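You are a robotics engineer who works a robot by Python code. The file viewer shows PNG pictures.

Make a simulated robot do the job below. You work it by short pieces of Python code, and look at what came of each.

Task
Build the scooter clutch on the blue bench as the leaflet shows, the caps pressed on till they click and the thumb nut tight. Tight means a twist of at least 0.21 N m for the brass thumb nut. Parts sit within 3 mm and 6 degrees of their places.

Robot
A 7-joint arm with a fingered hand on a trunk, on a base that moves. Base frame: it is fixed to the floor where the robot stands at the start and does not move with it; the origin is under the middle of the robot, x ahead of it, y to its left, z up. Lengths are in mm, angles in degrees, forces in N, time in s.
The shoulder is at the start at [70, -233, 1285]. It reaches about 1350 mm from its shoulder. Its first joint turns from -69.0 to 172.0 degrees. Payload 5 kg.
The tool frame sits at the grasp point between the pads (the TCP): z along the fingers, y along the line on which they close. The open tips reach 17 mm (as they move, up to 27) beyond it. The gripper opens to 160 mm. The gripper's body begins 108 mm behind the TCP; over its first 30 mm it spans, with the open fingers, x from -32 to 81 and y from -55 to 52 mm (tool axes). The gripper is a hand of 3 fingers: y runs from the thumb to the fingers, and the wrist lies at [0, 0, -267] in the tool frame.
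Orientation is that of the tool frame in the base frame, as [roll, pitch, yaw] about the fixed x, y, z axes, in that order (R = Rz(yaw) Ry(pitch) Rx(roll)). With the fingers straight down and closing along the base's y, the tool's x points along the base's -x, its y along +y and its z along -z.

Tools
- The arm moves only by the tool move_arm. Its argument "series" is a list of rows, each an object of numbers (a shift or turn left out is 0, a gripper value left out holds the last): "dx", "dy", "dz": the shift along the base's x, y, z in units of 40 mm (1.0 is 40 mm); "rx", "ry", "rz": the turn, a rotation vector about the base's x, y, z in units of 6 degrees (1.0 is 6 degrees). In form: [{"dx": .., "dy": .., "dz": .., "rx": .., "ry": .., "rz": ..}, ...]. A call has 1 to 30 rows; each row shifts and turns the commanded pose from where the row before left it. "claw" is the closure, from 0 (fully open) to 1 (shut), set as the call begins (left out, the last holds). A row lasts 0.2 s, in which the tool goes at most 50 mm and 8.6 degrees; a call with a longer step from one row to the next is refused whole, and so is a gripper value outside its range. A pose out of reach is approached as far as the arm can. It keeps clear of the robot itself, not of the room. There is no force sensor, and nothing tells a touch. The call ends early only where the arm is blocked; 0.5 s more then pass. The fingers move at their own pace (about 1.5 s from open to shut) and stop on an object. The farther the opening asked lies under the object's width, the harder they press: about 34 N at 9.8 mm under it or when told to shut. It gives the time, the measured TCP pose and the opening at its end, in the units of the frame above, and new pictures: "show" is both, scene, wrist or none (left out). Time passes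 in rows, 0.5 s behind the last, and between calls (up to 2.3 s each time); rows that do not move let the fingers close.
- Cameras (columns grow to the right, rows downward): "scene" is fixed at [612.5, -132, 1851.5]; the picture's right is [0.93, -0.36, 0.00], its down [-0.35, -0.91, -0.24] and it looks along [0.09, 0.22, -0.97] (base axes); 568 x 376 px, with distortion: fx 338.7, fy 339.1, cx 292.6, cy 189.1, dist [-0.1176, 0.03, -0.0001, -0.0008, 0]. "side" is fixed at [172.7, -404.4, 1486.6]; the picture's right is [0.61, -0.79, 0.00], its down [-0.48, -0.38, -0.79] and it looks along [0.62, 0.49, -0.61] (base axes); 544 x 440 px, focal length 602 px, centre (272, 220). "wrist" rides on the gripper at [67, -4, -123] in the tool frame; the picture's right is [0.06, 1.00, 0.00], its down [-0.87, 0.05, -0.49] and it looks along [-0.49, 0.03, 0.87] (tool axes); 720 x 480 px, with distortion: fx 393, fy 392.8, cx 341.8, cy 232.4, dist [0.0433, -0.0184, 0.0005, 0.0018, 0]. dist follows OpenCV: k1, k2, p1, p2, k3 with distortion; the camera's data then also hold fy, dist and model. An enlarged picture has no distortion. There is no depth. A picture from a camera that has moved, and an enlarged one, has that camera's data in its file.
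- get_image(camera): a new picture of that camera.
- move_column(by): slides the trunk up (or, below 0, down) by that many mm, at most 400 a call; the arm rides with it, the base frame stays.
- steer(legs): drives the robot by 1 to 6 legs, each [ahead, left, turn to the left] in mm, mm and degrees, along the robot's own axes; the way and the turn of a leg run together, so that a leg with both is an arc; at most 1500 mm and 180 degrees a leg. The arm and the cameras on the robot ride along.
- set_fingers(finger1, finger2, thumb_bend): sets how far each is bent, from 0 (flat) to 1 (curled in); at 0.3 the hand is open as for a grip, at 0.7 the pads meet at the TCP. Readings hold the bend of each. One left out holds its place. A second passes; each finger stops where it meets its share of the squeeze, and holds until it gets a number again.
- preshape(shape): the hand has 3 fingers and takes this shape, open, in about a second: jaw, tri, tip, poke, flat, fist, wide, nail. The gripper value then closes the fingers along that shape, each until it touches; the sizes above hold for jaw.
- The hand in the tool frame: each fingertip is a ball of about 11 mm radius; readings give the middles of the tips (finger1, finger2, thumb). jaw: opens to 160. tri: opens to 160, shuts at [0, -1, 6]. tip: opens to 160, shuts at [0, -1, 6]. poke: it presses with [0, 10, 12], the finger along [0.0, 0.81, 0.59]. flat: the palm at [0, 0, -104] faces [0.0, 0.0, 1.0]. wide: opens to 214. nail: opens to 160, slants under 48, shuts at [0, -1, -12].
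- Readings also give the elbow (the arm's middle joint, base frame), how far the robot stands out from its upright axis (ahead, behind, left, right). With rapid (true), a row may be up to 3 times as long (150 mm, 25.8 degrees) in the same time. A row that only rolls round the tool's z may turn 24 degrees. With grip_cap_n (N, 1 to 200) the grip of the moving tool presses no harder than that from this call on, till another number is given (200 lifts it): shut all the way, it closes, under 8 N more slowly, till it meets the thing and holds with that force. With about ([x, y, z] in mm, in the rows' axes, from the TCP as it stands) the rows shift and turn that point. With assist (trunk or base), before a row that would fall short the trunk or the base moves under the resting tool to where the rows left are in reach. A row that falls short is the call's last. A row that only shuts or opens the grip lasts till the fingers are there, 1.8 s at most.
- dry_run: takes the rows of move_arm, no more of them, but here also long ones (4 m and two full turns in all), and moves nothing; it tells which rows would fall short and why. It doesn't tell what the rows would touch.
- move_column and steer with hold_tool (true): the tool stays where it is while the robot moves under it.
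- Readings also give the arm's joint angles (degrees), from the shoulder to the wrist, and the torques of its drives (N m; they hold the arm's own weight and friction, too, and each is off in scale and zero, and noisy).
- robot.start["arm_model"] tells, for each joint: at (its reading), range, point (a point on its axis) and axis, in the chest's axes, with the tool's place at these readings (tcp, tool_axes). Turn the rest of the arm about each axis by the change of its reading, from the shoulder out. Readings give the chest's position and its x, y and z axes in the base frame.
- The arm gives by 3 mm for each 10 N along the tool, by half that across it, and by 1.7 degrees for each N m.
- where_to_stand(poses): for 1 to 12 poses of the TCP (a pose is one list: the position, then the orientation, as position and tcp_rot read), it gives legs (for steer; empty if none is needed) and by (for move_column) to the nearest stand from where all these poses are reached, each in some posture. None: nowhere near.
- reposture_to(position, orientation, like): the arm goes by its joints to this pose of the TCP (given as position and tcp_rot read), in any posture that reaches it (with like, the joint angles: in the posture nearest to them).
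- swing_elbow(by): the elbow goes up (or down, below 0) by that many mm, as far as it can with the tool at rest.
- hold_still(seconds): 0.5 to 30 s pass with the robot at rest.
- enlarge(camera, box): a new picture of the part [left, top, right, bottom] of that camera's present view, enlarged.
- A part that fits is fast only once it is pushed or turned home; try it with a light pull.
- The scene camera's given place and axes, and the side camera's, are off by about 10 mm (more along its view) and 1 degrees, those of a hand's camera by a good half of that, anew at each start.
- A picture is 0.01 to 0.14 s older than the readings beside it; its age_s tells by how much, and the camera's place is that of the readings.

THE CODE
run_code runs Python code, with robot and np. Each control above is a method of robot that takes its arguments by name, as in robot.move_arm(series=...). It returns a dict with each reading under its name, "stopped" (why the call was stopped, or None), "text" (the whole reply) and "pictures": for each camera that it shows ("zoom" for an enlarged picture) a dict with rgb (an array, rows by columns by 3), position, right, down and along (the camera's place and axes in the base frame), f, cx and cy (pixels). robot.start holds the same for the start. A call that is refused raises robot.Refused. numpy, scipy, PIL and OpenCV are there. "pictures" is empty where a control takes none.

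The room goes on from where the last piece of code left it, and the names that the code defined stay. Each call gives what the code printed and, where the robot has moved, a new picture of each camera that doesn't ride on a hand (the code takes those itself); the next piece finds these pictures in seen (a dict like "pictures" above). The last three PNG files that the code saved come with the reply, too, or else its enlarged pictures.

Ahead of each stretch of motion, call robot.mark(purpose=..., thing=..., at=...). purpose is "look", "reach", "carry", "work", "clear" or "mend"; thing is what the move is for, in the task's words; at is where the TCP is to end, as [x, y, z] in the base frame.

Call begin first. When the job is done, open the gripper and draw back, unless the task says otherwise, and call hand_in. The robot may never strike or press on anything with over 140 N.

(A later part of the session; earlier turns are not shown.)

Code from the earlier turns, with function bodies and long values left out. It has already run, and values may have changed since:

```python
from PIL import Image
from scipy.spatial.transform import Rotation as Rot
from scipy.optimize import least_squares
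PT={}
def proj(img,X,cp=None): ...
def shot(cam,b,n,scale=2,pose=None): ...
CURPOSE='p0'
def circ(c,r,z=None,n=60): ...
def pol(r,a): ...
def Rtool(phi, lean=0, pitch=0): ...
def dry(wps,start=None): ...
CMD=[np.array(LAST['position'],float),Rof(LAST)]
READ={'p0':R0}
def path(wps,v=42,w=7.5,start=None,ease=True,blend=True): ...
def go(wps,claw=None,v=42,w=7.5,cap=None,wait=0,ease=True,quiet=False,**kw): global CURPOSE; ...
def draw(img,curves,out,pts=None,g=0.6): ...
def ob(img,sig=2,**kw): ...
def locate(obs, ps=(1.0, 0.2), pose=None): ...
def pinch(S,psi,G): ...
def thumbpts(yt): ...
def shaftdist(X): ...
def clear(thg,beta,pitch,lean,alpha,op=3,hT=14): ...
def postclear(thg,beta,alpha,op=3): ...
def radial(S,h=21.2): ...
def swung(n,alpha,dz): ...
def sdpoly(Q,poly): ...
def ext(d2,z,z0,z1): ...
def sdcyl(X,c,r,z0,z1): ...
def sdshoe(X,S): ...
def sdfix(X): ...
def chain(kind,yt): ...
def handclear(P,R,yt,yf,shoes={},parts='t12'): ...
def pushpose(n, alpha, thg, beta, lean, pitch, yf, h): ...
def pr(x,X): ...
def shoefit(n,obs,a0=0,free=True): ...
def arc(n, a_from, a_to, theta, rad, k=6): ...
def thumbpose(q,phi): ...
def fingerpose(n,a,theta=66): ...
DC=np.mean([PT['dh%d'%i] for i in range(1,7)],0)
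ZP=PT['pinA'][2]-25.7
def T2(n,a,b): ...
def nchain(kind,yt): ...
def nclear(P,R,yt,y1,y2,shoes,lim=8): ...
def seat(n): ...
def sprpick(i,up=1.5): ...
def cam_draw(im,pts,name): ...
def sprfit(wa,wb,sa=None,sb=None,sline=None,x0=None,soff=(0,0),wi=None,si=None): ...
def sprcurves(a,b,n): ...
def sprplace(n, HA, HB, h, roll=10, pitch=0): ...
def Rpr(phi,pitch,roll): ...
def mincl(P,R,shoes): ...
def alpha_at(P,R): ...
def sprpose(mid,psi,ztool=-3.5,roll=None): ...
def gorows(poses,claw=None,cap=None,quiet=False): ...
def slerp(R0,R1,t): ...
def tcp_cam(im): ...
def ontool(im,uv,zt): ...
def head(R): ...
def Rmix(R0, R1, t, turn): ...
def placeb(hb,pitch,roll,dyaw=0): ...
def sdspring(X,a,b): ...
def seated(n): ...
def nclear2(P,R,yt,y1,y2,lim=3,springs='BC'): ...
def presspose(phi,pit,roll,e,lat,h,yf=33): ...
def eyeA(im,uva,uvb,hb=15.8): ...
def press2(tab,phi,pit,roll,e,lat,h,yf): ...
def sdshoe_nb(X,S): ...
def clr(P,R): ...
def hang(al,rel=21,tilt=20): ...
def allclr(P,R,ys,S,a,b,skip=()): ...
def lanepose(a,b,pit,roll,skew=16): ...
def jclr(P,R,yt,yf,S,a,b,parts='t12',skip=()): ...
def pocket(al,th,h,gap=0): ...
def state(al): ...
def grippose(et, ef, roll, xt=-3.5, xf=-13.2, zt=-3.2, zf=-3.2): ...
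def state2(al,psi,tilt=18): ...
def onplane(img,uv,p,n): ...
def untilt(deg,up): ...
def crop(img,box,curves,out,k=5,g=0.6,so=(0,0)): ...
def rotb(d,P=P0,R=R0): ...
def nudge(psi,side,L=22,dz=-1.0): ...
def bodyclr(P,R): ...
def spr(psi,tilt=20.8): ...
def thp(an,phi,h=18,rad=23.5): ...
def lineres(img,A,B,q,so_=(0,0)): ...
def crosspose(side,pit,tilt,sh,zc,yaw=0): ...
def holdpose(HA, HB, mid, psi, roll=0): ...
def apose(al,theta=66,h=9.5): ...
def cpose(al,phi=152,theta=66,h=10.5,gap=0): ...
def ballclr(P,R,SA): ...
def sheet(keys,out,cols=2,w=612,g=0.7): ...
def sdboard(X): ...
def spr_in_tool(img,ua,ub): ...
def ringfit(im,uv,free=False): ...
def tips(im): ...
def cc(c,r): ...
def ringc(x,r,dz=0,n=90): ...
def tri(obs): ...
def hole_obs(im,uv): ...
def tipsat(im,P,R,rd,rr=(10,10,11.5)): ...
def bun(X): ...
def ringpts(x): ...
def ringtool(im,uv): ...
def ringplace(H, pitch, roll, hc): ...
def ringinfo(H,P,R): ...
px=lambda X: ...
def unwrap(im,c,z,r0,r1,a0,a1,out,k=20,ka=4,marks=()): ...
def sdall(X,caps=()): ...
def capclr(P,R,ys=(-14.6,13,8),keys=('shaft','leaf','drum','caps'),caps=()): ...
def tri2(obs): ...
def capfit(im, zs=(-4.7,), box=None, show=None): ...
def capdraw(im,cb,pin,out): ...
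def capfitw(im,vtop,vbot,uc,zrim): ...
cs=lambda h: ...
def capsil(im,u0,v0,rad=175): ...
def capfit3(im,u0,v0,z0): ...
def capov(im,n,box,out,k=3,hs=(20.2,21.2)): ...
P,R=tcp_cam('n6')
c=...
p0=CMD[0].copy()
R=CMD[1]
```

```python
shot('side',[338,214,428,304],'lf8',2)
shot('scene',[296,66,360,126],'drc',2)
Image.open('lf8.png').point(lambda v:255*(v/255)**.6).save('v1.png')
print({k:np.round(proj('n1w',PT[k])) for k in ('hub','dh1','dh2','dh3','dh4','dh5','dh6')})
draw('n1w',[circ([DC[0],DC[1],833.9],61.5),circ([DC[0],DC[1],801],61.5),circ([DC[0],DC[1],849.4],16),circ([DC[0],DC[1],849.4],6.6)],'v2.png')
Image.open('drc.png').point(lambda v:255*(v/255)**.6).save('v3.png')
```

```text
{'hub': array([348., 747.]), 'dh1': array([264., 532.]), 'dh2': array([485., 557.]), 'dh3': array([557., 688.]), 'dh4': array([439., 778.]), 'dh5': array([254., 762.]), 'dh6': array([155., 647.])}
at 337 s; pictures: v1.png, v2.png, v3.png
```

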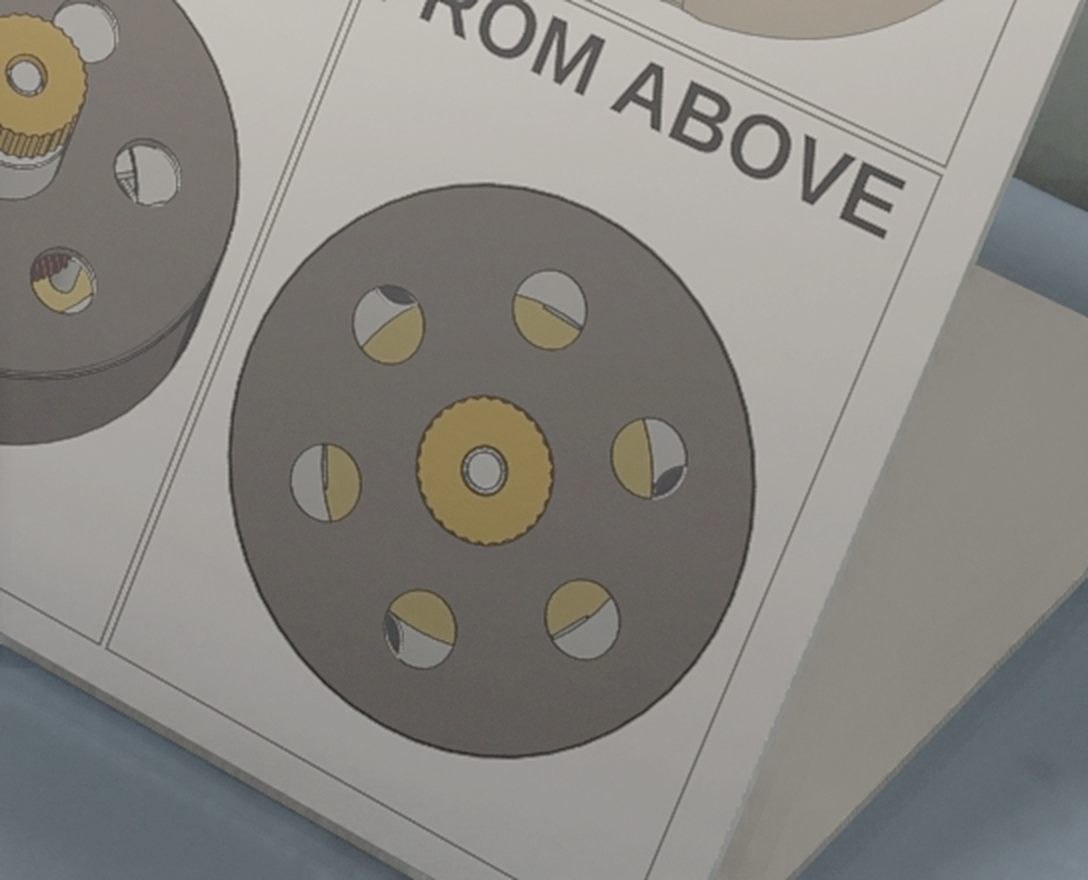

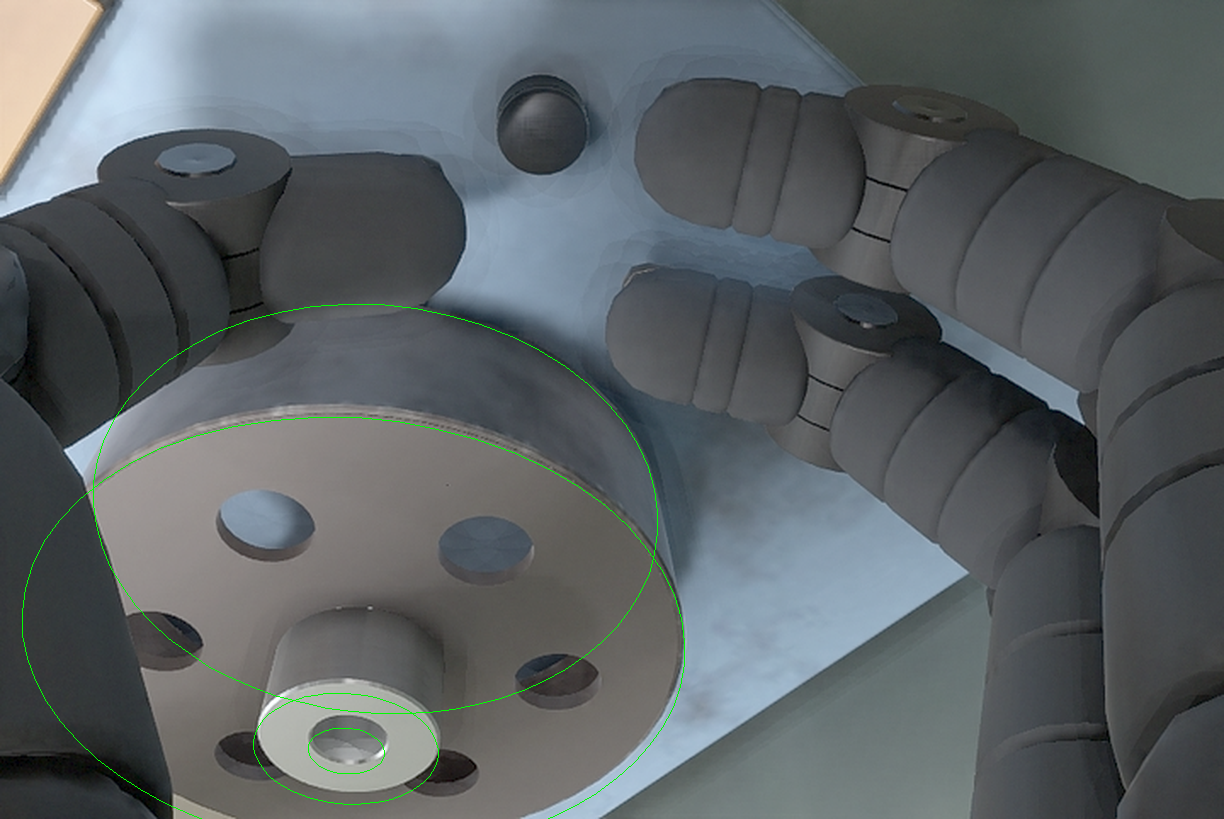

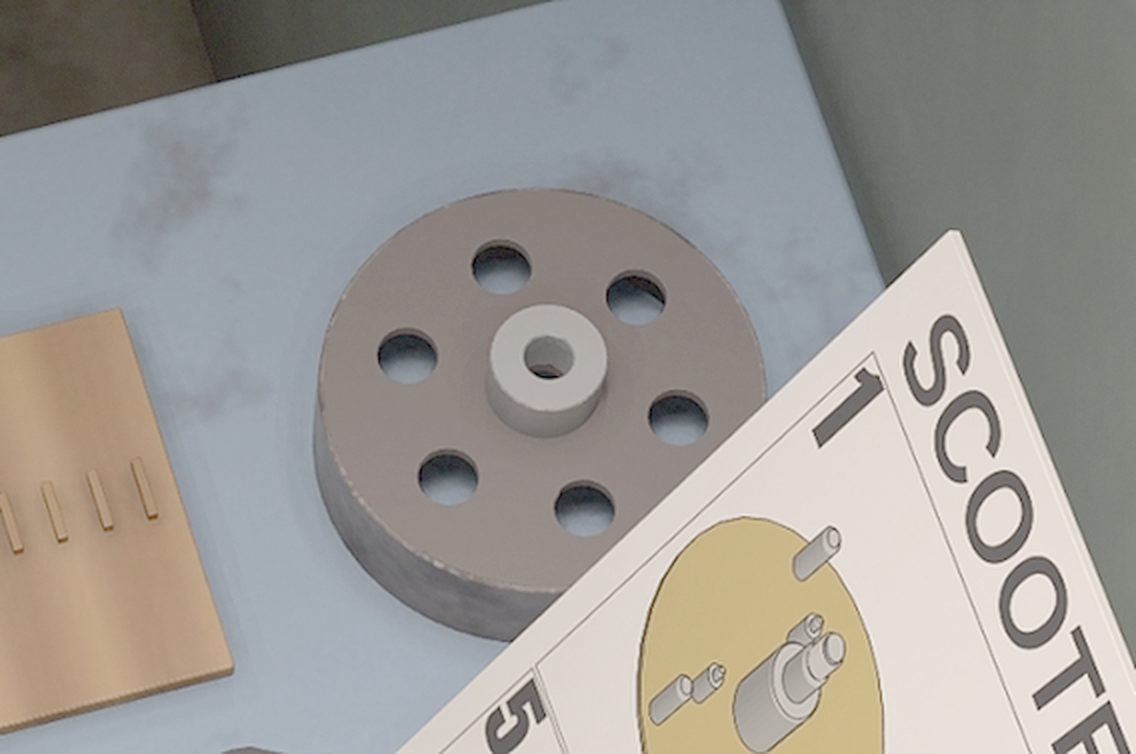

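```python
def jawclr(P,R,g,keys=('shaft','leaf','drum','caps','ring')):
    out={}
    for k,y in zip('t12',(-(g/2+12.3),g/2+10.7,g/2+10.7)):
        C,Rr_=chain(k,y); X=P+C@R.T; o=sdall(X,'ABC')
        for n in keys: out[k+n]=round(float((o[n]-Rr_).min()),1)
    out.update({'b'+k:v for k,v in bodyclr(P,R).items()})
    return dict(sorted(out.items(),key=lambda kv:kv[1])[:2])
R0=CMD[1]; p0=CMD[0].copy(); R=Rtool(32)
Pg=np.array([930.0,363.2,824.0])-R@np.array([0,0.6,0]); OFF=np.array([-1.3,1.0,-1.2])
wps=[((708,95,922),R0),((722,140,932),R0),((765,250,930),R),((860,345,905),R),(Pg-OFF+[-4,0,52],R),(Pg-OFF+[0,0,32],R)]
st=(p0+[1,-1,32],R0)
print([min(jawclr(p,r,140).values()) for p,r in path(wps,v=42,start=st)],jawclr(Pg,R,140))
dry([st]+wps+[(Pg,R)])
```

```text
[44.2, 46.1, 31.9, 22.1, 20.9, 16.9, 36.1, 48.0, 24, 32.7, 31.1, 21.7, 15.9] {'2drum': 9.4, '1drum': 9.7}
every row is in reach
fingertips at the last pose, as now bent (base frame): [[931.0, 384.0, 833.0], [943.0, 356.0, 835.0], [915.0, 356.0, 835.0]]
at 337 s; pictures: scene, side
```

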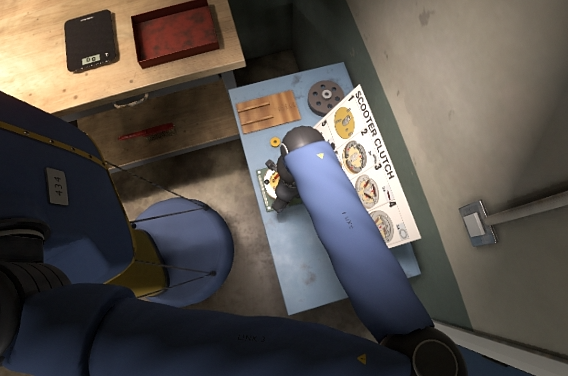

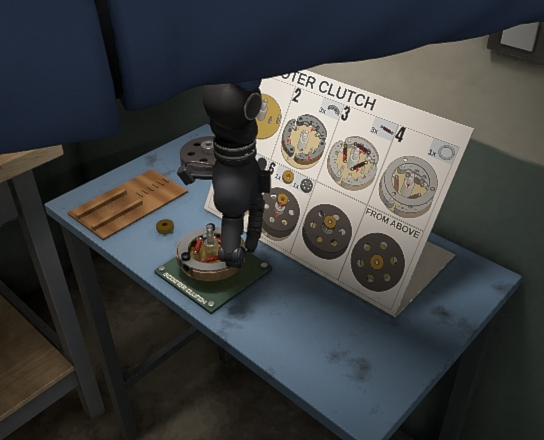

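```python
robot.mark(purpose='clear',thing='cap',at=[702,82,892])
gorows([(p0+[0,0,-1],R0),(p0+[0,0,2],R0),(p0+[0.5,-0.5,14],R0),st],claw=1-24/160,cap=200,quiet=True)
robot.mark(purpose='reach',thing='drum',at=[float(v) for v in Pg])
go(wps,claw=1-140/160,v=42)
shot('wrist',[130,20,600,340],'d1',1.7)
shot('side',[172,218,252,288],'d1s',2)
shot('side',[160,110,250,190],'d1t',2)
```

```text
p197 read-cmd [-0.36  0.94 -0.69] [-0.05  0.09 -0.1 ]
t 342.0 pos [928.7, 362.5, 854.8] rot [-179.9, -0.1, 122.3] gap 139.9 stopped None
 q [90.7, 7.6, -112.7, 76.9, -68.1, 5.6, 135.7] tau [59.26, -1.05, 16.44, -7.2, 0.18, 0.31, 0.1]
 tips [[14.6, 80.2, 6.2], [-14.5, 81.9, 6.2], [0.0, -82.7, 5.4]] bend [0.35, 0.35, 0.35] elbow [779.6, -8.2, 1376.5]
  p198 read-cmd [-2.09  0.62 -2.4 ] [0.03 0.14 0.3 ]
at 342 s; pictures: scene, side, d1.png, d1s.png, d1t.png
```

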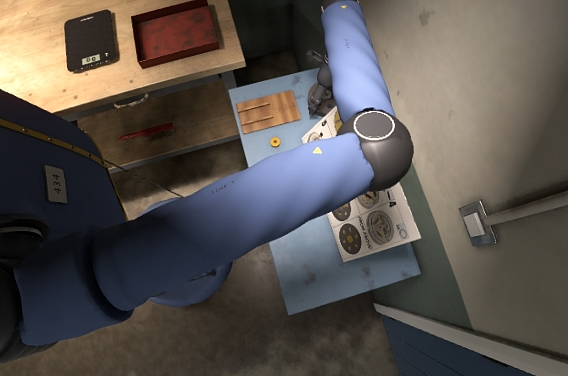

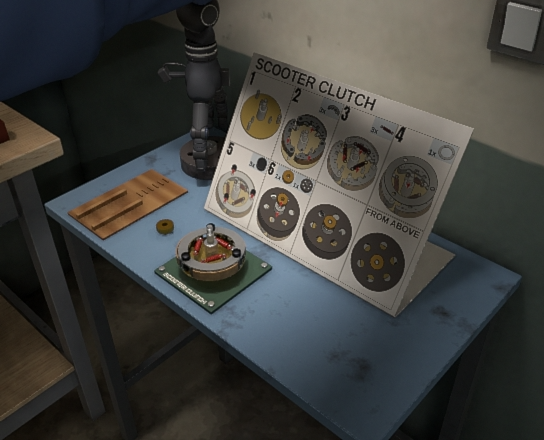

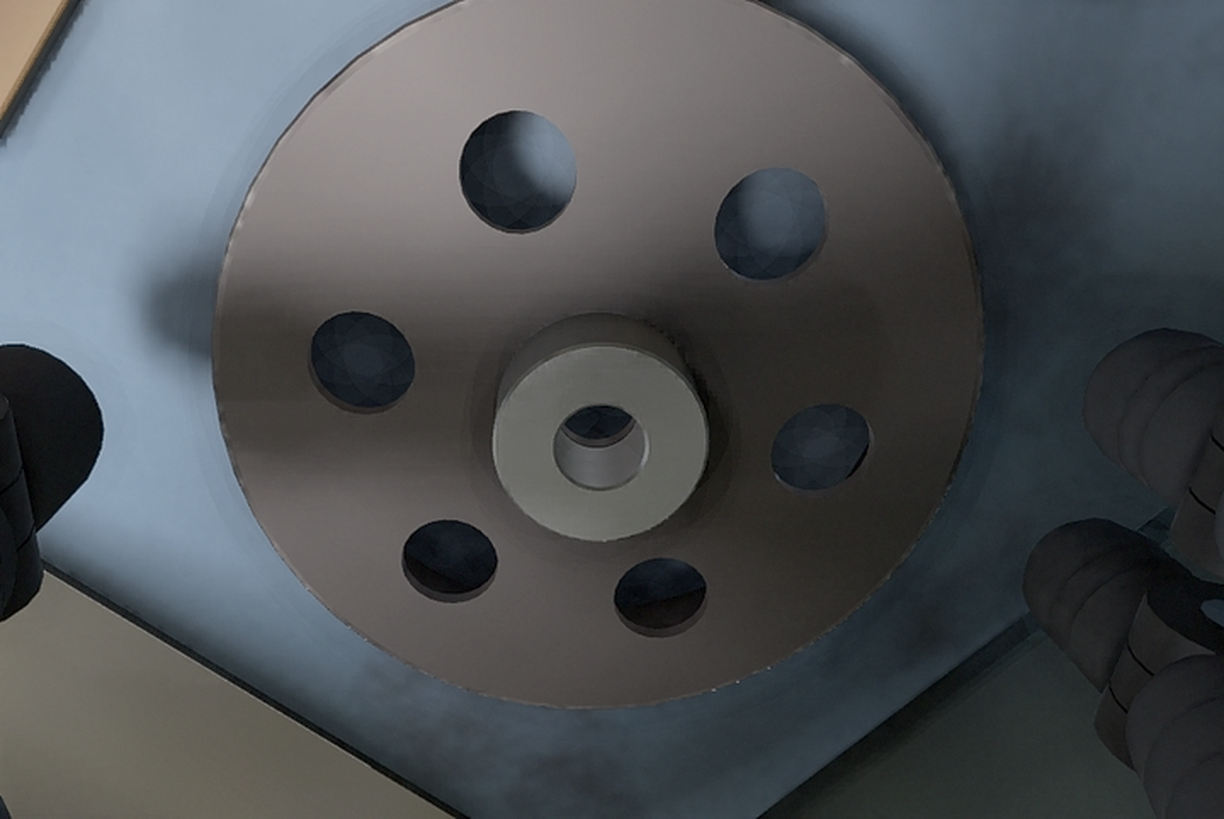

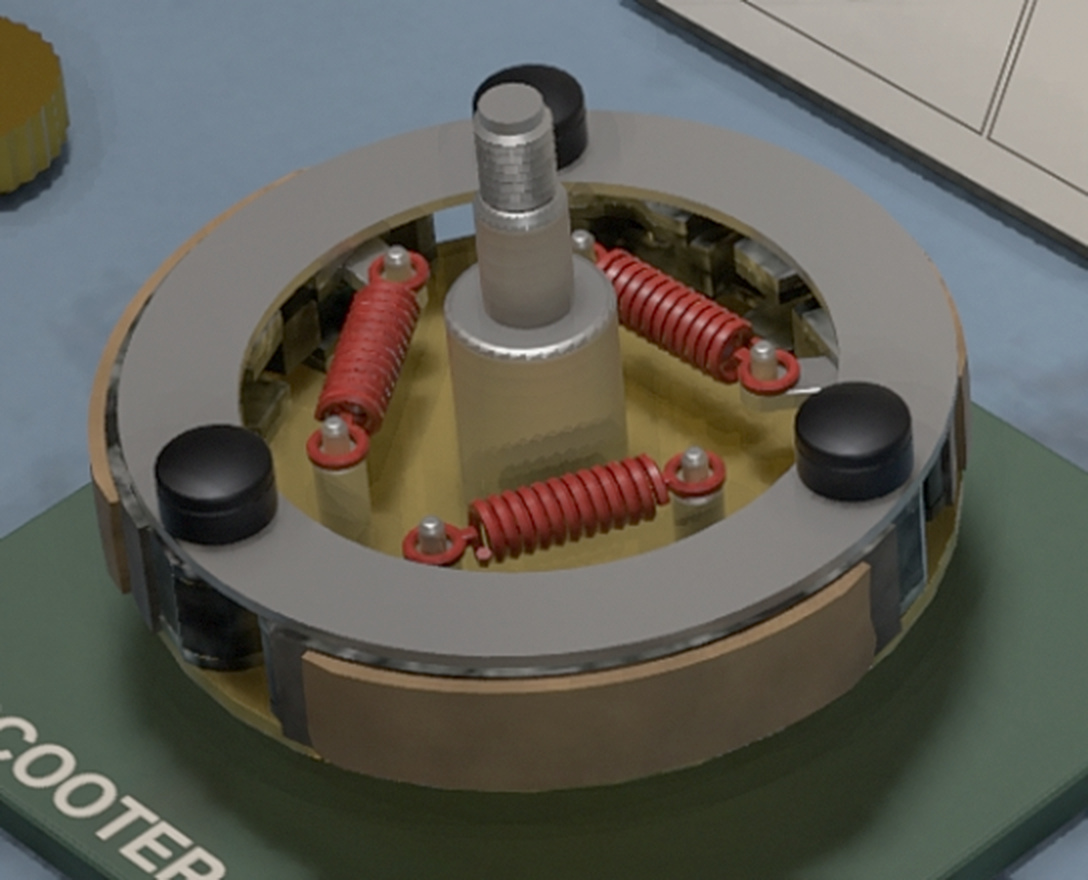

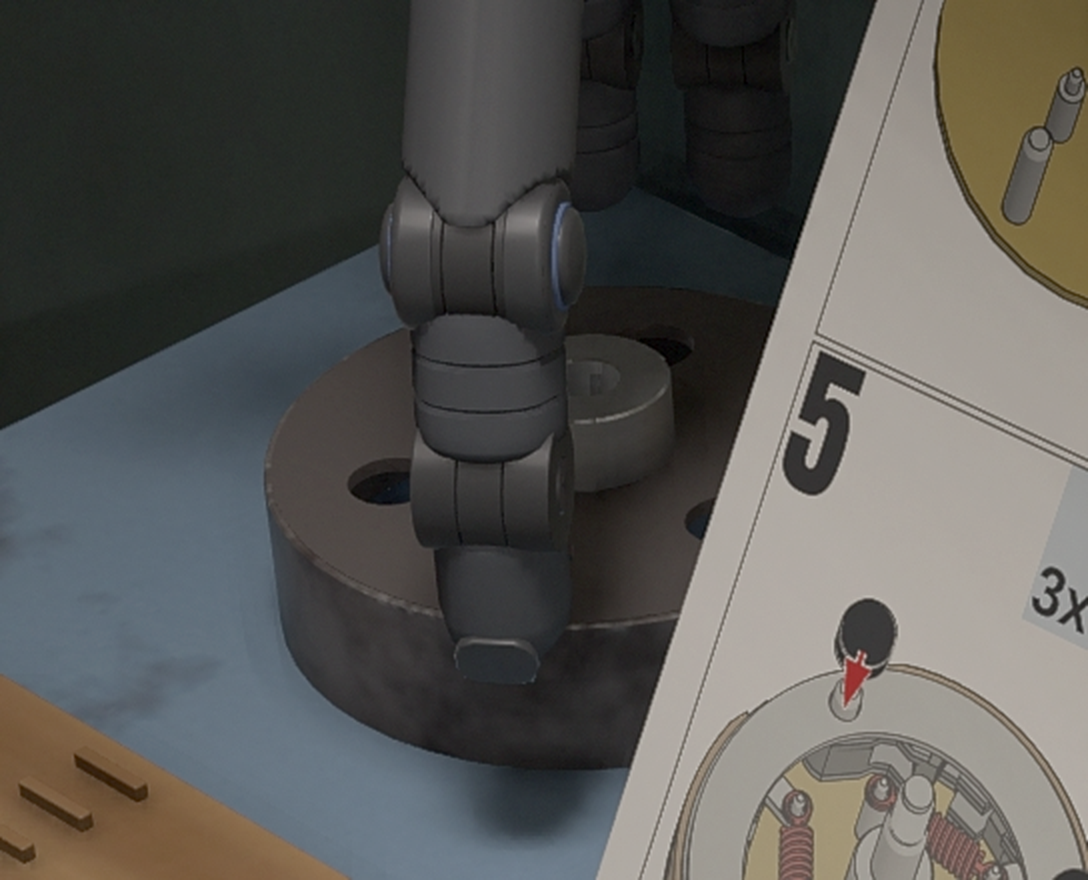

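```python
def drumfit(im,holes,bore,a0,rh=None):
    P,R=tcp_cam(im)
    def X(x):
        Rr_=Rot.from_rotvec([x[4],x[5],0],degrees=True).as_matrix(); r_=rh or 38.5
        return [x[:3]+Rr_@np.array([*pol(r_,x[3]-60*k),0]) for k in range(6)]+[x[:3]+Rr_@np.array([0,0,15.5])]
    def f(x): return np.concatenate([proj(im,p)-q for p,q in zip(X(x),holes+[bore]) if q is not None])
    s=least_squares(f,np.array([P[0],P[1],P[2],a0,0,0])); x=s.x
    Rr_=Rot.from_rotvec([x[4],x[5],0],degrees=True).as_matrix()
    print(im,'drum top',x,'res',np.abs(s.fun).max().round(1),'in tool',R.T@(x[:3]-P),'axis in tool',R.T@Rr_[:,2],'tcp',P)
    return x
print([np.hypot(*(PT['dh%d'%i][:2]-PT['hub'][:2])) for i in range(1,7)])
xd=drumfit('d1',[(518,172),(771,224),(822,448),(660,598),(450,562),(362,362)],(600,447),145,38.1)
draw('d1',[ringc(xd,61.5),ringc(xd,61.5,-33),ringc(xd,16,15.5),ringc(xd,6.6,15.5),ringc(xd,6.6,-3),ringc(xd,59.5,-33)],'v1.png',g=.5)
```

```text
[np.float64(38.10033290635148), np.float64(38.10427659376752), np.float64(38.104574934348854), np.float64(38.12980230616091), np.float64(38.183630521714925), np.float64(38.06973081286174)]
d1 drum top [929.23 363.69 832.48 145.13  -0.43  -0.24] res 1.6 in tool [ 1.33  1.43 23.77] axis in tool [ 0.01 -0.   -1.  ] tcp [928.8  361.79 856.25]
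at 342 s; pictures: v1.png
```

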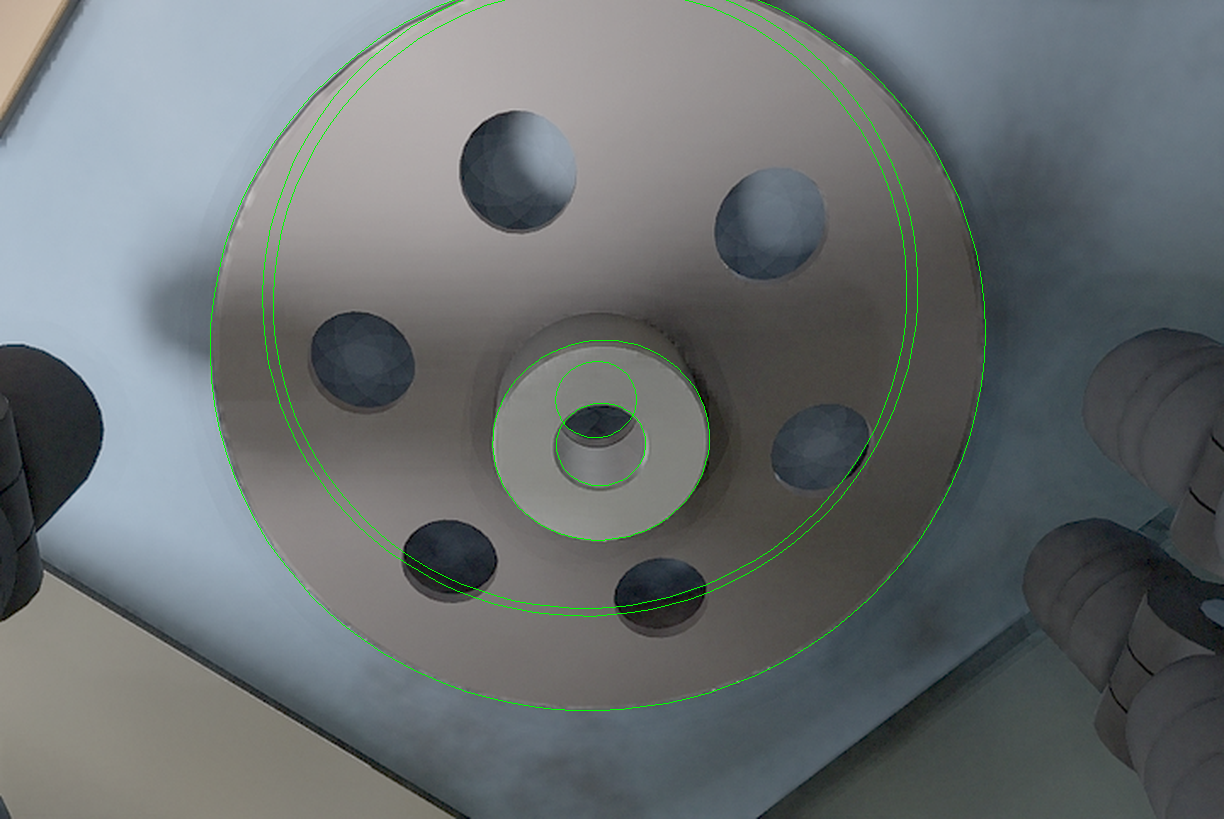

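```python
R=CMD[1]; p0=CMD[0].copy(); d=R@np.array([1.3,0.8,32.3]); print(d)
gorows([(p0+d*[1,1,.3],R),(p0+d*[1,1,.7],R),(p0+d*[1,1,.93],R),(p0+d,R)],quiet=True)
gorows([tuple(CMD)]*3,claw=1-106/160,cap=25)
shot('wrist',[130,20,600,400],'d2',1.7)
shot('side',[160,110,250,190],'d2t',2)
```

```text
[ -0.01   1.53 -32.3 ]
  p199 read-cmd [ 0.52  0.59 -0.  ] [0.03 0.14 0.2 ]
t 344.9 pos [931.4, 364.0, 824.8] rot [-180.0, -0.1, 122.4] gap 112.0 stopped None
 q [88.4, 7.0, -113.3, 74.9, -66.8, 4.2, 134.6] tau [59.24, -1.26, 16.48, -6.23, 0.01, 0.43, 0.13]
 tips [[15.0, 65.3, 6.2], [-14.6, 65.0, 5.9], [-0.1, -72.6, 4.6]] bend [0.43, 0.43, 0.43] elbow [782.3, -2.9, 1352.7]
  p200 read-cmd [ 0.62  0.59 -0.1 ] [0.08 0.05 0.4 ]
at 345 s; pictures: scene, side, d2.png, d2t.png
```

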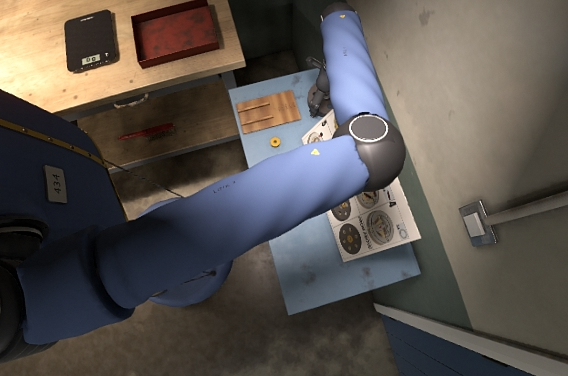

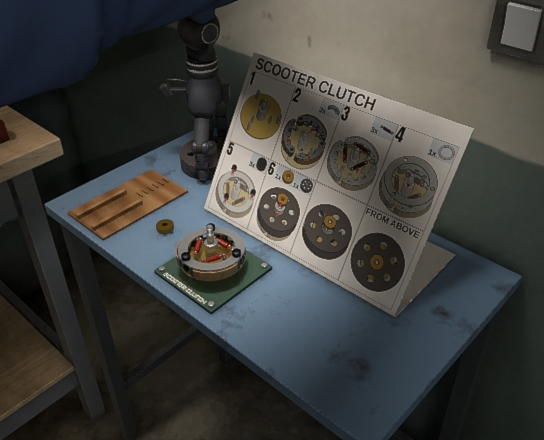

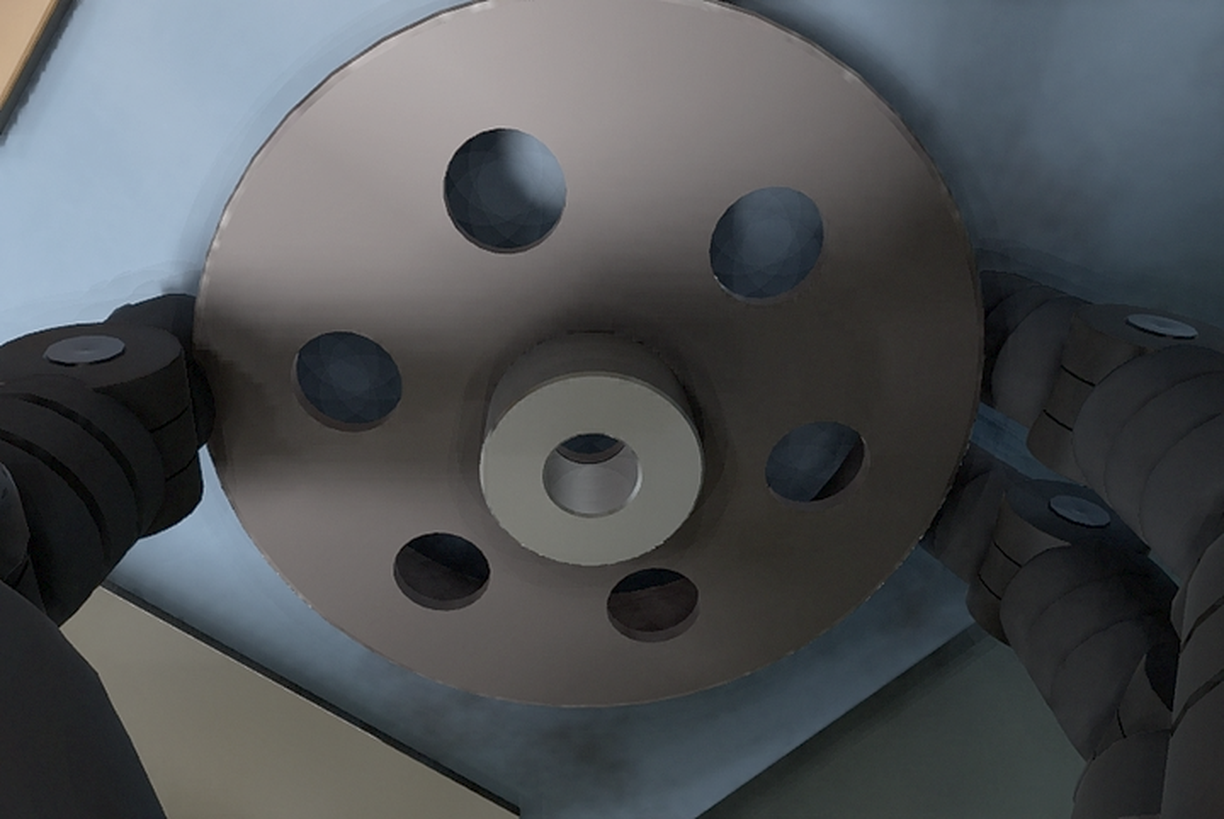

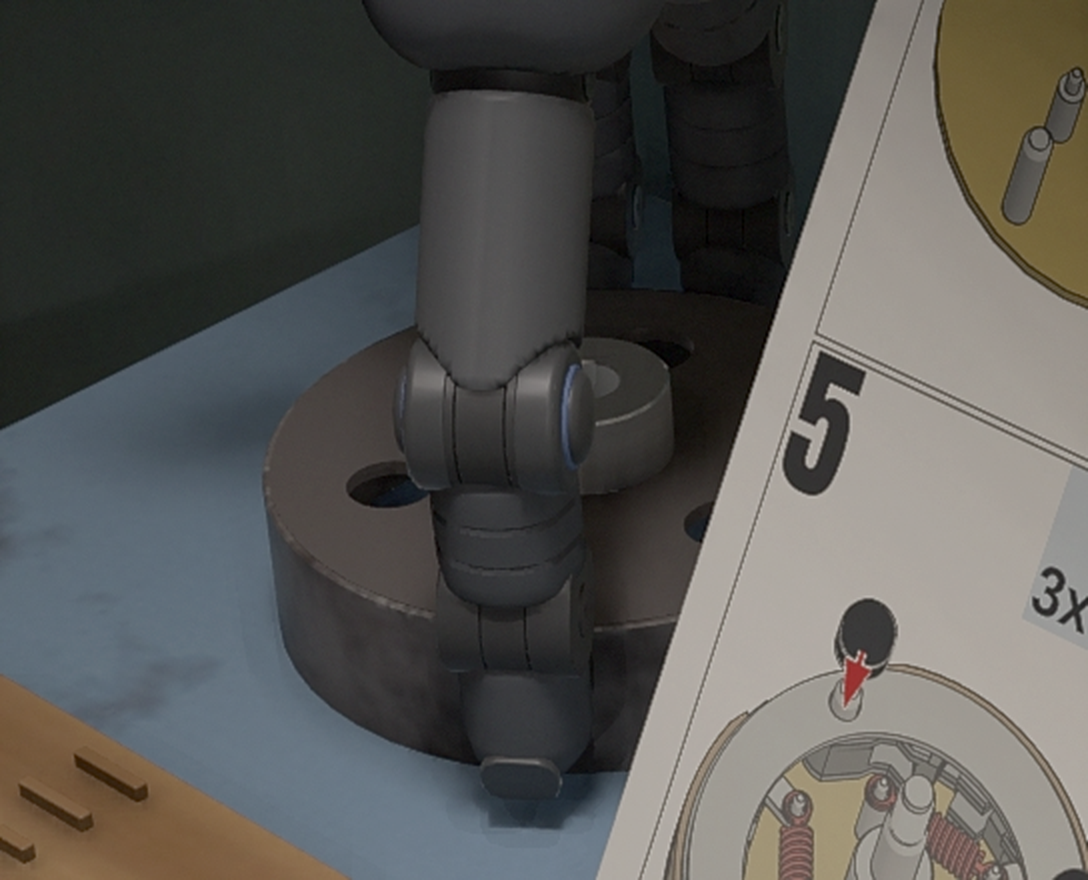

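```python
import inspect
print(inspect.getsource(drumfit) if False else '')
holes=[(505,190),(767,244),(815,463),(652,604),(441,571),(347,381)]; bore=(592,475)
try:
    x=drumfit('d2',holes,bore,145,38.1)
    print(x)
except Exception as e:
    import traceback; traceback.print_exc()
print(CMD)
print(CURPOSE if not isinstance(CURPOSE,dict) else list(CURPOSE)[-3:])
print(PT.keys())
```

```text
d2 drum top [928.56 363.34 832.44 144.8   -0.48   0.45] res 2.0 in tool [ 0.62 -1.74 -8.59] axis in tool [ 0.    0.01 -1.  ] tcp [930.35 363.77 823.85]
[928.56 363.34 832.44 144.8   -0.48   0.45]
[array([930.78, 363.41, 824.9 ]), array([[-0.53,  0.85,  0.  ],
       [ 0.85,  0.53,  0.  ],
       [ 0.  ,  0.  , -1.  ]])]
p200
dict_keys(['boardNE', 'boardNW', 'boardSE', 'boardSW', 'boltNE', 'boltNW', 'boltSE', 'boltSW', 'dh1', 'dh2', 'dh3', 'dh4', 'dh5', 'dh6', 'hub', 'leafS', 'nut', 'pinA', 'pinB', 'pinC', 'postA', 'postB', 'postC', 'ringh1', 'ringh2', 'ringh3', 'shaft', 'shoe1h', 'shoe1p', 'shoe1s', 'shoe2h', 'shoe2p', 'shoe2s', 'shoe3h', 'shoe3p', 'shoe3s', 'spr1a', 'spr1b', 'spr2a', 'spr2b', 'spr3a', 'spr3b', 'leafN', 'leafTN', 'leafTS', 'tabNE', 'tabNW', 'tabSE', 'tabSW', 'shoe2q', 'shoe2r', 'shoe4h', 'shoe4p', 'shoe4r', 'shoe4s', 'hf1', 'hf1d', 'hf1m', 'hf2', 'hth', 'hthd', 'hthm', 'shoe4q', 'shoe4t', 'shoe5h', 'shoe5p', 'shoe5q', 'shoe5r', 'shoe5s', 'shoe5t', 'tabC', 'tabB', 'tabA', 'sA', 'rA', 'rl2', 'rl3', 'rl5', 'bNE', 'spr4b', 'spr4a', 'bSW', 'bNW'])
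at 345 s; pictures: none, as the robot has not moved
```

```python
a=shot('scene',[200,20,480,240],'sc_a',2)
b=shot('side',[100,80,400,330],'si_a',2)
c=shot('wrist',[0,0,720,480],'wr_a',1.3)
print(READ if not isinstance(READ,dict) else {k:READ[k] for k in READ if k not in('text','pictures')})
```

```text
.6, 82.6, 856.4], 'tcp_rot': [-179.8, -0.2, 118.0], 'finger_gap': 3.1, 'shape': 'nail', 'bend': [0.73, 0.77, 0.6], 'fingertips': [[15.3, 13.8, -12.5], [-14.9, 3.8, -15.4], [0.0, -14.9, -13.5]], 'joint angles': [91.0, 39.4, -115.3, 124.1, -68.8, -12.9, 151.8], 'joint torques': [37.43, -1.62, 11.96, -5.04, 1.28, -0.36, -0.01], 'elbow': [717.3, -309.2, 1374.8], "joints allow a turn about the tool's z of": [20.0, -330.0], 'trunk travel left (down, up)': [-771.0, 169.0], 'robot x, y, heading': [116.3, 179.3, 7.9], 'stands out': [651.0, 280.0, 280.0, 662.0], 'chest position': [123.9, 173.5, 1382.9], 'chest axes': [[0.9909, 0.1347, -0.003], [-0.1346, 0.9909, 0.0038], [0.0035, -0.0034, 1.0]], 'pictures': {}}, 'p196': {'stopped': None, 'text': "clock: 337.5\nposition: [701.5, 83.4, 858.3]\ntcp_rot: [-179.8, 0.0, 117.9]\nfinger_gap: 1.1\nshape: nail\nbend: [0.73, 0.75, 0.6]\nfingertips: [[14.7, 13.3, -9.8], [-14.9, 8.3, -11.8], [0.6, -15.0, -11.9]]\njoint angles: [92.5, 39.1, -116.1, 124.8, -68.7, -12.2, 152.8]\njoint torques: [46.6, -0.74, 16.01, -1.94, -0.72, 0.23, 0.11]\nelbow: [716.4, -306.3, 1383.1]\njoints allow a turn about the tool's z of: [20.0, -330.0]\ntrunk travel left (down, up): [-771.0, 169.0]\nrobot x, y, heading: [116.4, 179.4, 8.0]\nstands out: [649.0, 280.0, 280.0, 660.0]\nchest position: [125.5, 174.6, 1378.7]\nchest axes: [[0.9909, 0.1349, -0.0045], [-0.1349, 0.9909, 0.0037], [0.005, -0.0031, 1.0]]", 'clock': 337.5, 'position': [701.5, 83.4, 858.3], 'tcp_rot':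 [-179.8, 0.0, 117.9], 'finger_gap': 1.1, 'shape': 'nail', 'bend': [0.73, 0.75, 0.6], 'fingertips': [[14.7, 13.3, -9.8], [-14.9, 8.3, -11.8], [0.6, -15.0, -11.9]], 'joint angles': [92.5, 39.1, -116.1, 124.8, -68.7, -12.2, 152.8], 'joint torques': [46.6, -0.74, 16.01, -1.94, -0.72, 0.23, 0.11], 'elbow': [716.4, -306.3, 1383.1], "joints allow a turn about the tool's z of": [20.0, -330.0], 'trunk travel left (down, up)': [-771.0, 169.0], 'robot x, y, heading': [116.4, 179.4, 8.0], 'stands out': [649.0, 280.0, 280.0, 660.0], 'chest position': [125.5, 174.6, 1378.7], 'chest axes': [[0.9909, 0.1349, -0.0045], [-0.1349, 0.9909, 0.0037], [0.005, -0.0031, 1.0]], 'pictures': {}}, 'p197': {'stopped': None, 'text': "clock: 338.9\nposition: [702.9, 82.4, 893.2]\ntcp_rot: [-179.9, 0.0, 117.9]\nfinger_gap: 22.0\nshape: nail\nbend: [0.69, 0.7, 0.54]\nfingertips: [[15.5, 22.5, -11.1], [-14.9, 21.8, -12.2], [0.1, -23.8, -12.6]]\njoint angles: [94.9, 39.8, -114.4, 126.6, -70.7, -9.5, 154.1]\njoint torques: [43.1, -1.92, 15.08, -3.13, 0.1, 0.28, -0.01]\nelbow: [711.8, -312.5, 1398.7]\njoints allow a turn about the tool's z of: [20.0, -330.0]\ntrunk travel left (down, up): [-771.0, 169.0]\nrobot x, y, heading: [116.4, 179.3, 7.9]\nstands out: [656.0, 280.0, 280.0, 665.0]\nchest position: [125.3, 174.4, 1378.7]\nchest axes: [[0.9909, 0.1348, -0.0044], [-0.1348, 0.9909, 0.0038], [0.0049, -0.0032, 1.0]]", 'clock': 338.9, 'position': [702.9, 82.4, 893.2], 'tcp_rot': [-179.9, 0.0, 117.9], 'finger_gap': 22.0, 'shape': 'nail', 'bend': [0.69, 0.7, 0.54], 'fingertips': [[15.5, 22.5, -11.1], [-14.9, 21.8, -12.2], [0.1, -23.8, -12.6]], 'joint angles': [94.9, 39.8, -114.4, 126.6, -70.7, -9.5, 154.1], 'joint torques': [43.1, -1.92, 15.08, -3.13, 0.1, 0.28, -0.01], 'elbow': [711.8, -312.5, 1398.7], "joints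 allow a turn about the tool's z of": [20.0, -330.0], 'trunk travel left (down, up)': [-771.0, 169.0], 'robot x, y, heading': [116.4, 179.3, 7.9], 'stands out': [656.0, 280.0, 280.0, 665.0], 'chest position': [125.3, 174.4, 1378.7], 'chest axes': [[0.9909, 0.1348, -0.0044], [-0.1348, 0.9909, 0.0038], [0.0049, -0.0032, 1.0]], 'pictures': {}}, 'p198': {'stopped': None, 'text': "clock: 342.0\nposition: [928.7, 362.5, 854.8]\ntcp_rot: [-179.9, -0.1, 122.3]\nfinger_gap: 139.9\nshape: nail\nbend: [0.35, 0.35, 0.35]\nfingertips: [[14.6, 80.2, 6.2], [-14.5, 81.9, 6.2], [0.0, -82.7, 5.4]]\njoint angles: [90.7, 7.6, -112.7, 76.9, -68.1, 5.6, 135.7]\njoint torques: [59.26, -1.05, 16.44, -7.2, 0.18, 0.31, 0.1]\nelbow: [779.6, -8.2, 1376.5]\njoints allow a turn about the tool's z of: [40.0, -320.0]\ntrunk travel left (down, up): [-775.0, 165.0]\nrobot x, y, heading: [116.4, 179.3, 8.0]\nstands out: [928.0, 280.0, 280.0, 370.0]\nchest position: [126.7, 177.3, 1382.9]\nchest axes: [[0.9908, 0.1349, -0.0055], [-0.1349, 0.9909, 0.0019], [0.0057, -0.0012, 1.0]]", 'clock': 342.0, 'position': [928.7, 362.5, 854.8], 'tcp_rot': [-179.9, -0.1, 122.3], 'finger_gap': 139.9, 'shape': 'nail', 'bend': [0.35, 0.35, 0.35], 'fingertips': [[14.6, 80.2, 6.2], [-14.5, 81.9, 6.2], [0.0, -82.7, 5.4]], 'joint angles': [90.7, 7.6, -112.7, 76.9, -68.1, 5.6, 135.7], 'joint torques': [59.26, -1.05, 16.44, -7.2, 0.18, 0.31, 0.1], 'elbow': [779.6, -8.2, 1376.5], "joints allow a turn about the tool's z of": [40.0, -320.0], 'trunk travel left (down, up)': [-775.0, 165.0], 'robot x, y, heading': [116.4, 179.3, 8.0], 'stands out': [928.0, 280.0, 280.0, 370.0], 'chest position': [126.7, 177.3, 1382.9], 'chest axes': [[0.9908, 0.1349, -0.0055], [-0.1349, 0.9909, 0.0019], [0.0057, -0.0012, 1.0]], 'pictures': {}}, 'p199':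 {'stopped': None, 'text': "clock: 343.0\nposition: [931.3, 364.0, 824.9]\ntcp_rot: [-179.9, -0.1, 122.2]\nfinger_gap: 139.9\nshape: nail\nbend: [0.35, 0.35, 0.35]\nfingertips: [[14.6, 80.2, 6.2], [-14.5, 81.9, 6.2], [0.0, -82.7, 5.4]]\njoint angles: [88.4, 6.9, -113.3, 74.8, -66.9, 4.4, 134.6]\njoint torques: [59.21, -0.39, 16.41, -6.73, 0.19, 0.2, 0.02]\nelbow: [778.3, -0.9, 1353.7]\njoints allow a turn about the tool's z of: [40.0, -320.0]\ntrunk travel left (down, up): [-775.0, 165.0]\nrobot x, y, heading: [116.4, 179.3, 7.9]\nstands out: [929.0, 280.0, 280.0, 364.0]\nchest position: [126.7, 177.6, 1382.9]\nchest axes: [[0.9909, 0.1348, -0.0056], [-0.1348, 0.9909, 0.0017], [0.0058, -0.001, 1.0]]", 'clock': 343.0, 'position': [931.3, 364.0, 824.9], 'tcp_rot': [-179.9, -0.1, 122.2], 'finger_gap': 139.9, 'shape': 'nail', 'bend': [0.35, 0.35, 0.35], 'fingertips': [[14.6, 80.2, 6.2], [-14.5, 81.9, 6.2], [0.0, -82.7, 5.4]], 'joint angles': [88.4, 6.9, -113.3, 74.8, -66.9, 4.4, 134.6], 'joint torques': [59.21, -0.39, 16.41, -6.73, 0.19, 0.2, 0.02], 'elbow': [778.3, -0.9, 1353.7], "joints allow a turn about the tool's z of": [40.0, -320.0], 'trunk travel left (down, up)': [-775.0, 165.0], 'robot x, y, heading': [116.4, 179.3, 7.9], 'stands out': [929.0, 280.0, 280.0, 364.0], 'chest position': [126.7, 177.6, 1382.9], 'chest axes': [[0.9909, 0.1348, -0.0056], [-0.1348, 0.9909, 0.0017], [0.0058, -0.001, 1.0]], 'pictures': {}}, 'p200': {'stopped': None, 'text': "clock: 344.9\nposition: [931.4, 364.0, 824.8]\ntcp_rot: [-180.0, -0.1, 122.4]\nfinger_gap: 112.0\nshape: nail\nbend: [0.43, 0.43, 0.43]\nfingertips: [[15.0, 65.3, 6.2], [-14.6, 65.0, 5.9], [-0.1, -72.6, 4.6]]\njoint angles: [88.4, 7.0, -113.3, 74.9, -66.8, 4.2, 134.6]\njoint torques: [59.24, -1.26, 16.48, -6.23, 0.01, 0.43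, 0.13]\nelbow: [782.3, -2.9, 1352.7]\njoints allow a turn about the tool's z of: [40.0, -320.0]\ntrunk travel left (down, up): [-775.0, 165.0]\nrobot x, y, heading: [116.4, 179.3, 7.9]\nstands out: [924.0, 280.0, 280.0, 364.0]\nchest position: [126.8, 177.6, 1382.9]\nchest axes: [[0.9909, 0.1348, -0.0056], [-0.1348, 0.9909, 0.0017], [0.0058, -0.0009, 1.0]]", 'clock': 344.9, 'position': [931.4, 364.0, 824.8], 'tcp_rot': [-180.0, -0.1, 122.4], 'finger_gap': 112.0, 'shape': 'nail', 'bend': [0.43, 0.43, 0.43], 'fingertips': [[15.0, 65.3, 6.2], [-14.6, 65.0, 5.9], [-0.1, -72.6, 4.6]], 'joint angles': [88.4, 7.0, -113.3, 74.9, -66.8, 4.2, 134.6], 'joint torques': [59.24, -1.26, 16.48, -6.23, 0.01, 0.43, 0.13], 'elbow': [782.3, -2.9, 1352.7], "joints allow a turn about the tool's z of": [40.0, -320.0], 'trunk travel left (down, up)': [-775.0, 165.0], 'robot x, y, heading': [116.4, 179.3, 7.9], 'stands out': [924.0, 280.0, 280.0, 364.0], 'chest position': [126.8, 177.6, 1382.9], 'chest axes': [[0.9909, 0.1348, -0.0056], [-0.1348, 0.9909, 0.0017], [0.0058, -0.0009, 1.0]], 'pictures': {}}}
at 345 s; pictures: sc_a.png, si_a.png, wr_a.png
```

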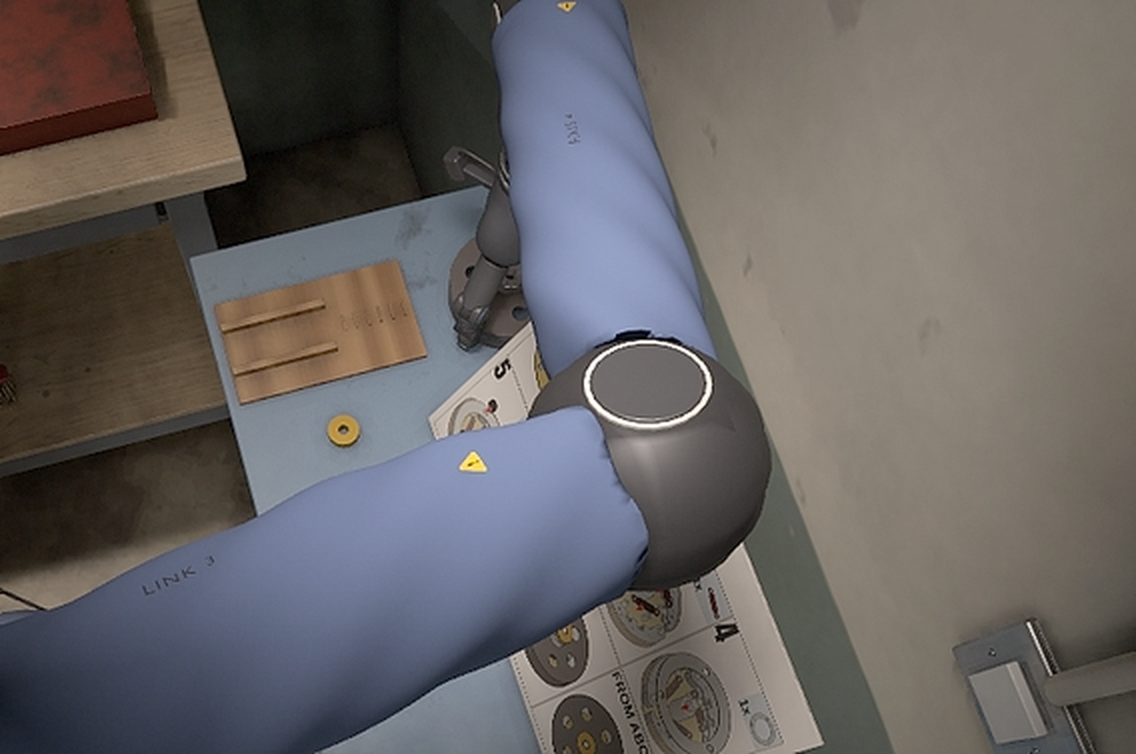

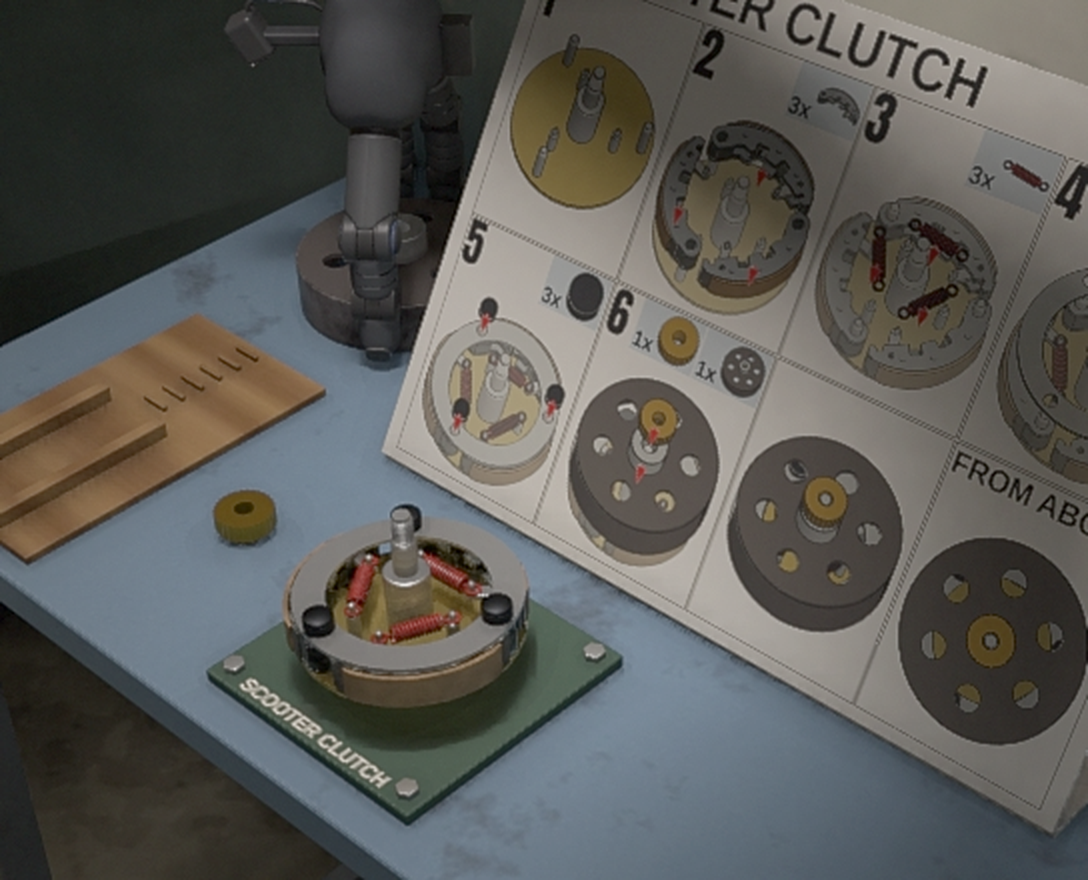

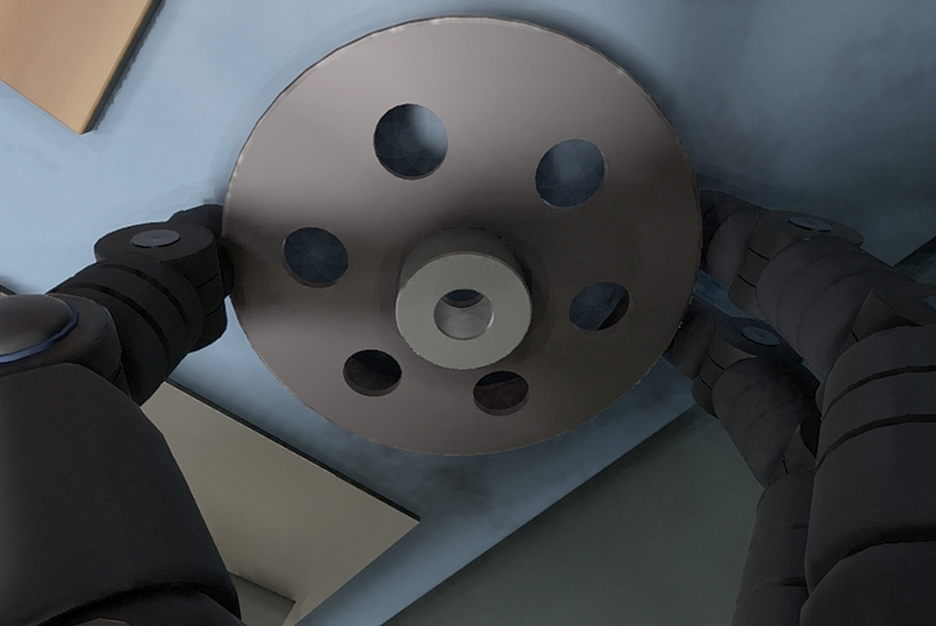

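```python
robot.mark(purpose='carry',thing='drum',at=[687,133.5,858])
r=go([(np.array([929.0,363.4,845.0]),Rtool(32))],v=60)
d3=shot('wrist',[130,20,600,400],'d3',1.7)
```

```text
t 345.6 pos [928.2, 363.5, 844.1] rot [-180.0, -0.1, 122.3] gap 112.0 stopped None
 q [89.8, 7.4, -113.2, 76.5, -67.2, 4.8, 135.6] tau [62.19, -1.29, 18.44, -6.9, 0.03, 0.34, 0.01]
 tips [[15.0, 65.3, 6.2], [-15.6, 65.0, 6.9], [-0.1, -72.6, 4.6]] bend [0.43, 0.43, 0.43] elbow [778.8, -7.9, 1372.1]
  p201 read-cmd [-0.8  0.1 -0.9] [0.08 0.05 0.3 ]
at 346 s; pictures: scene, side, d3.png
```

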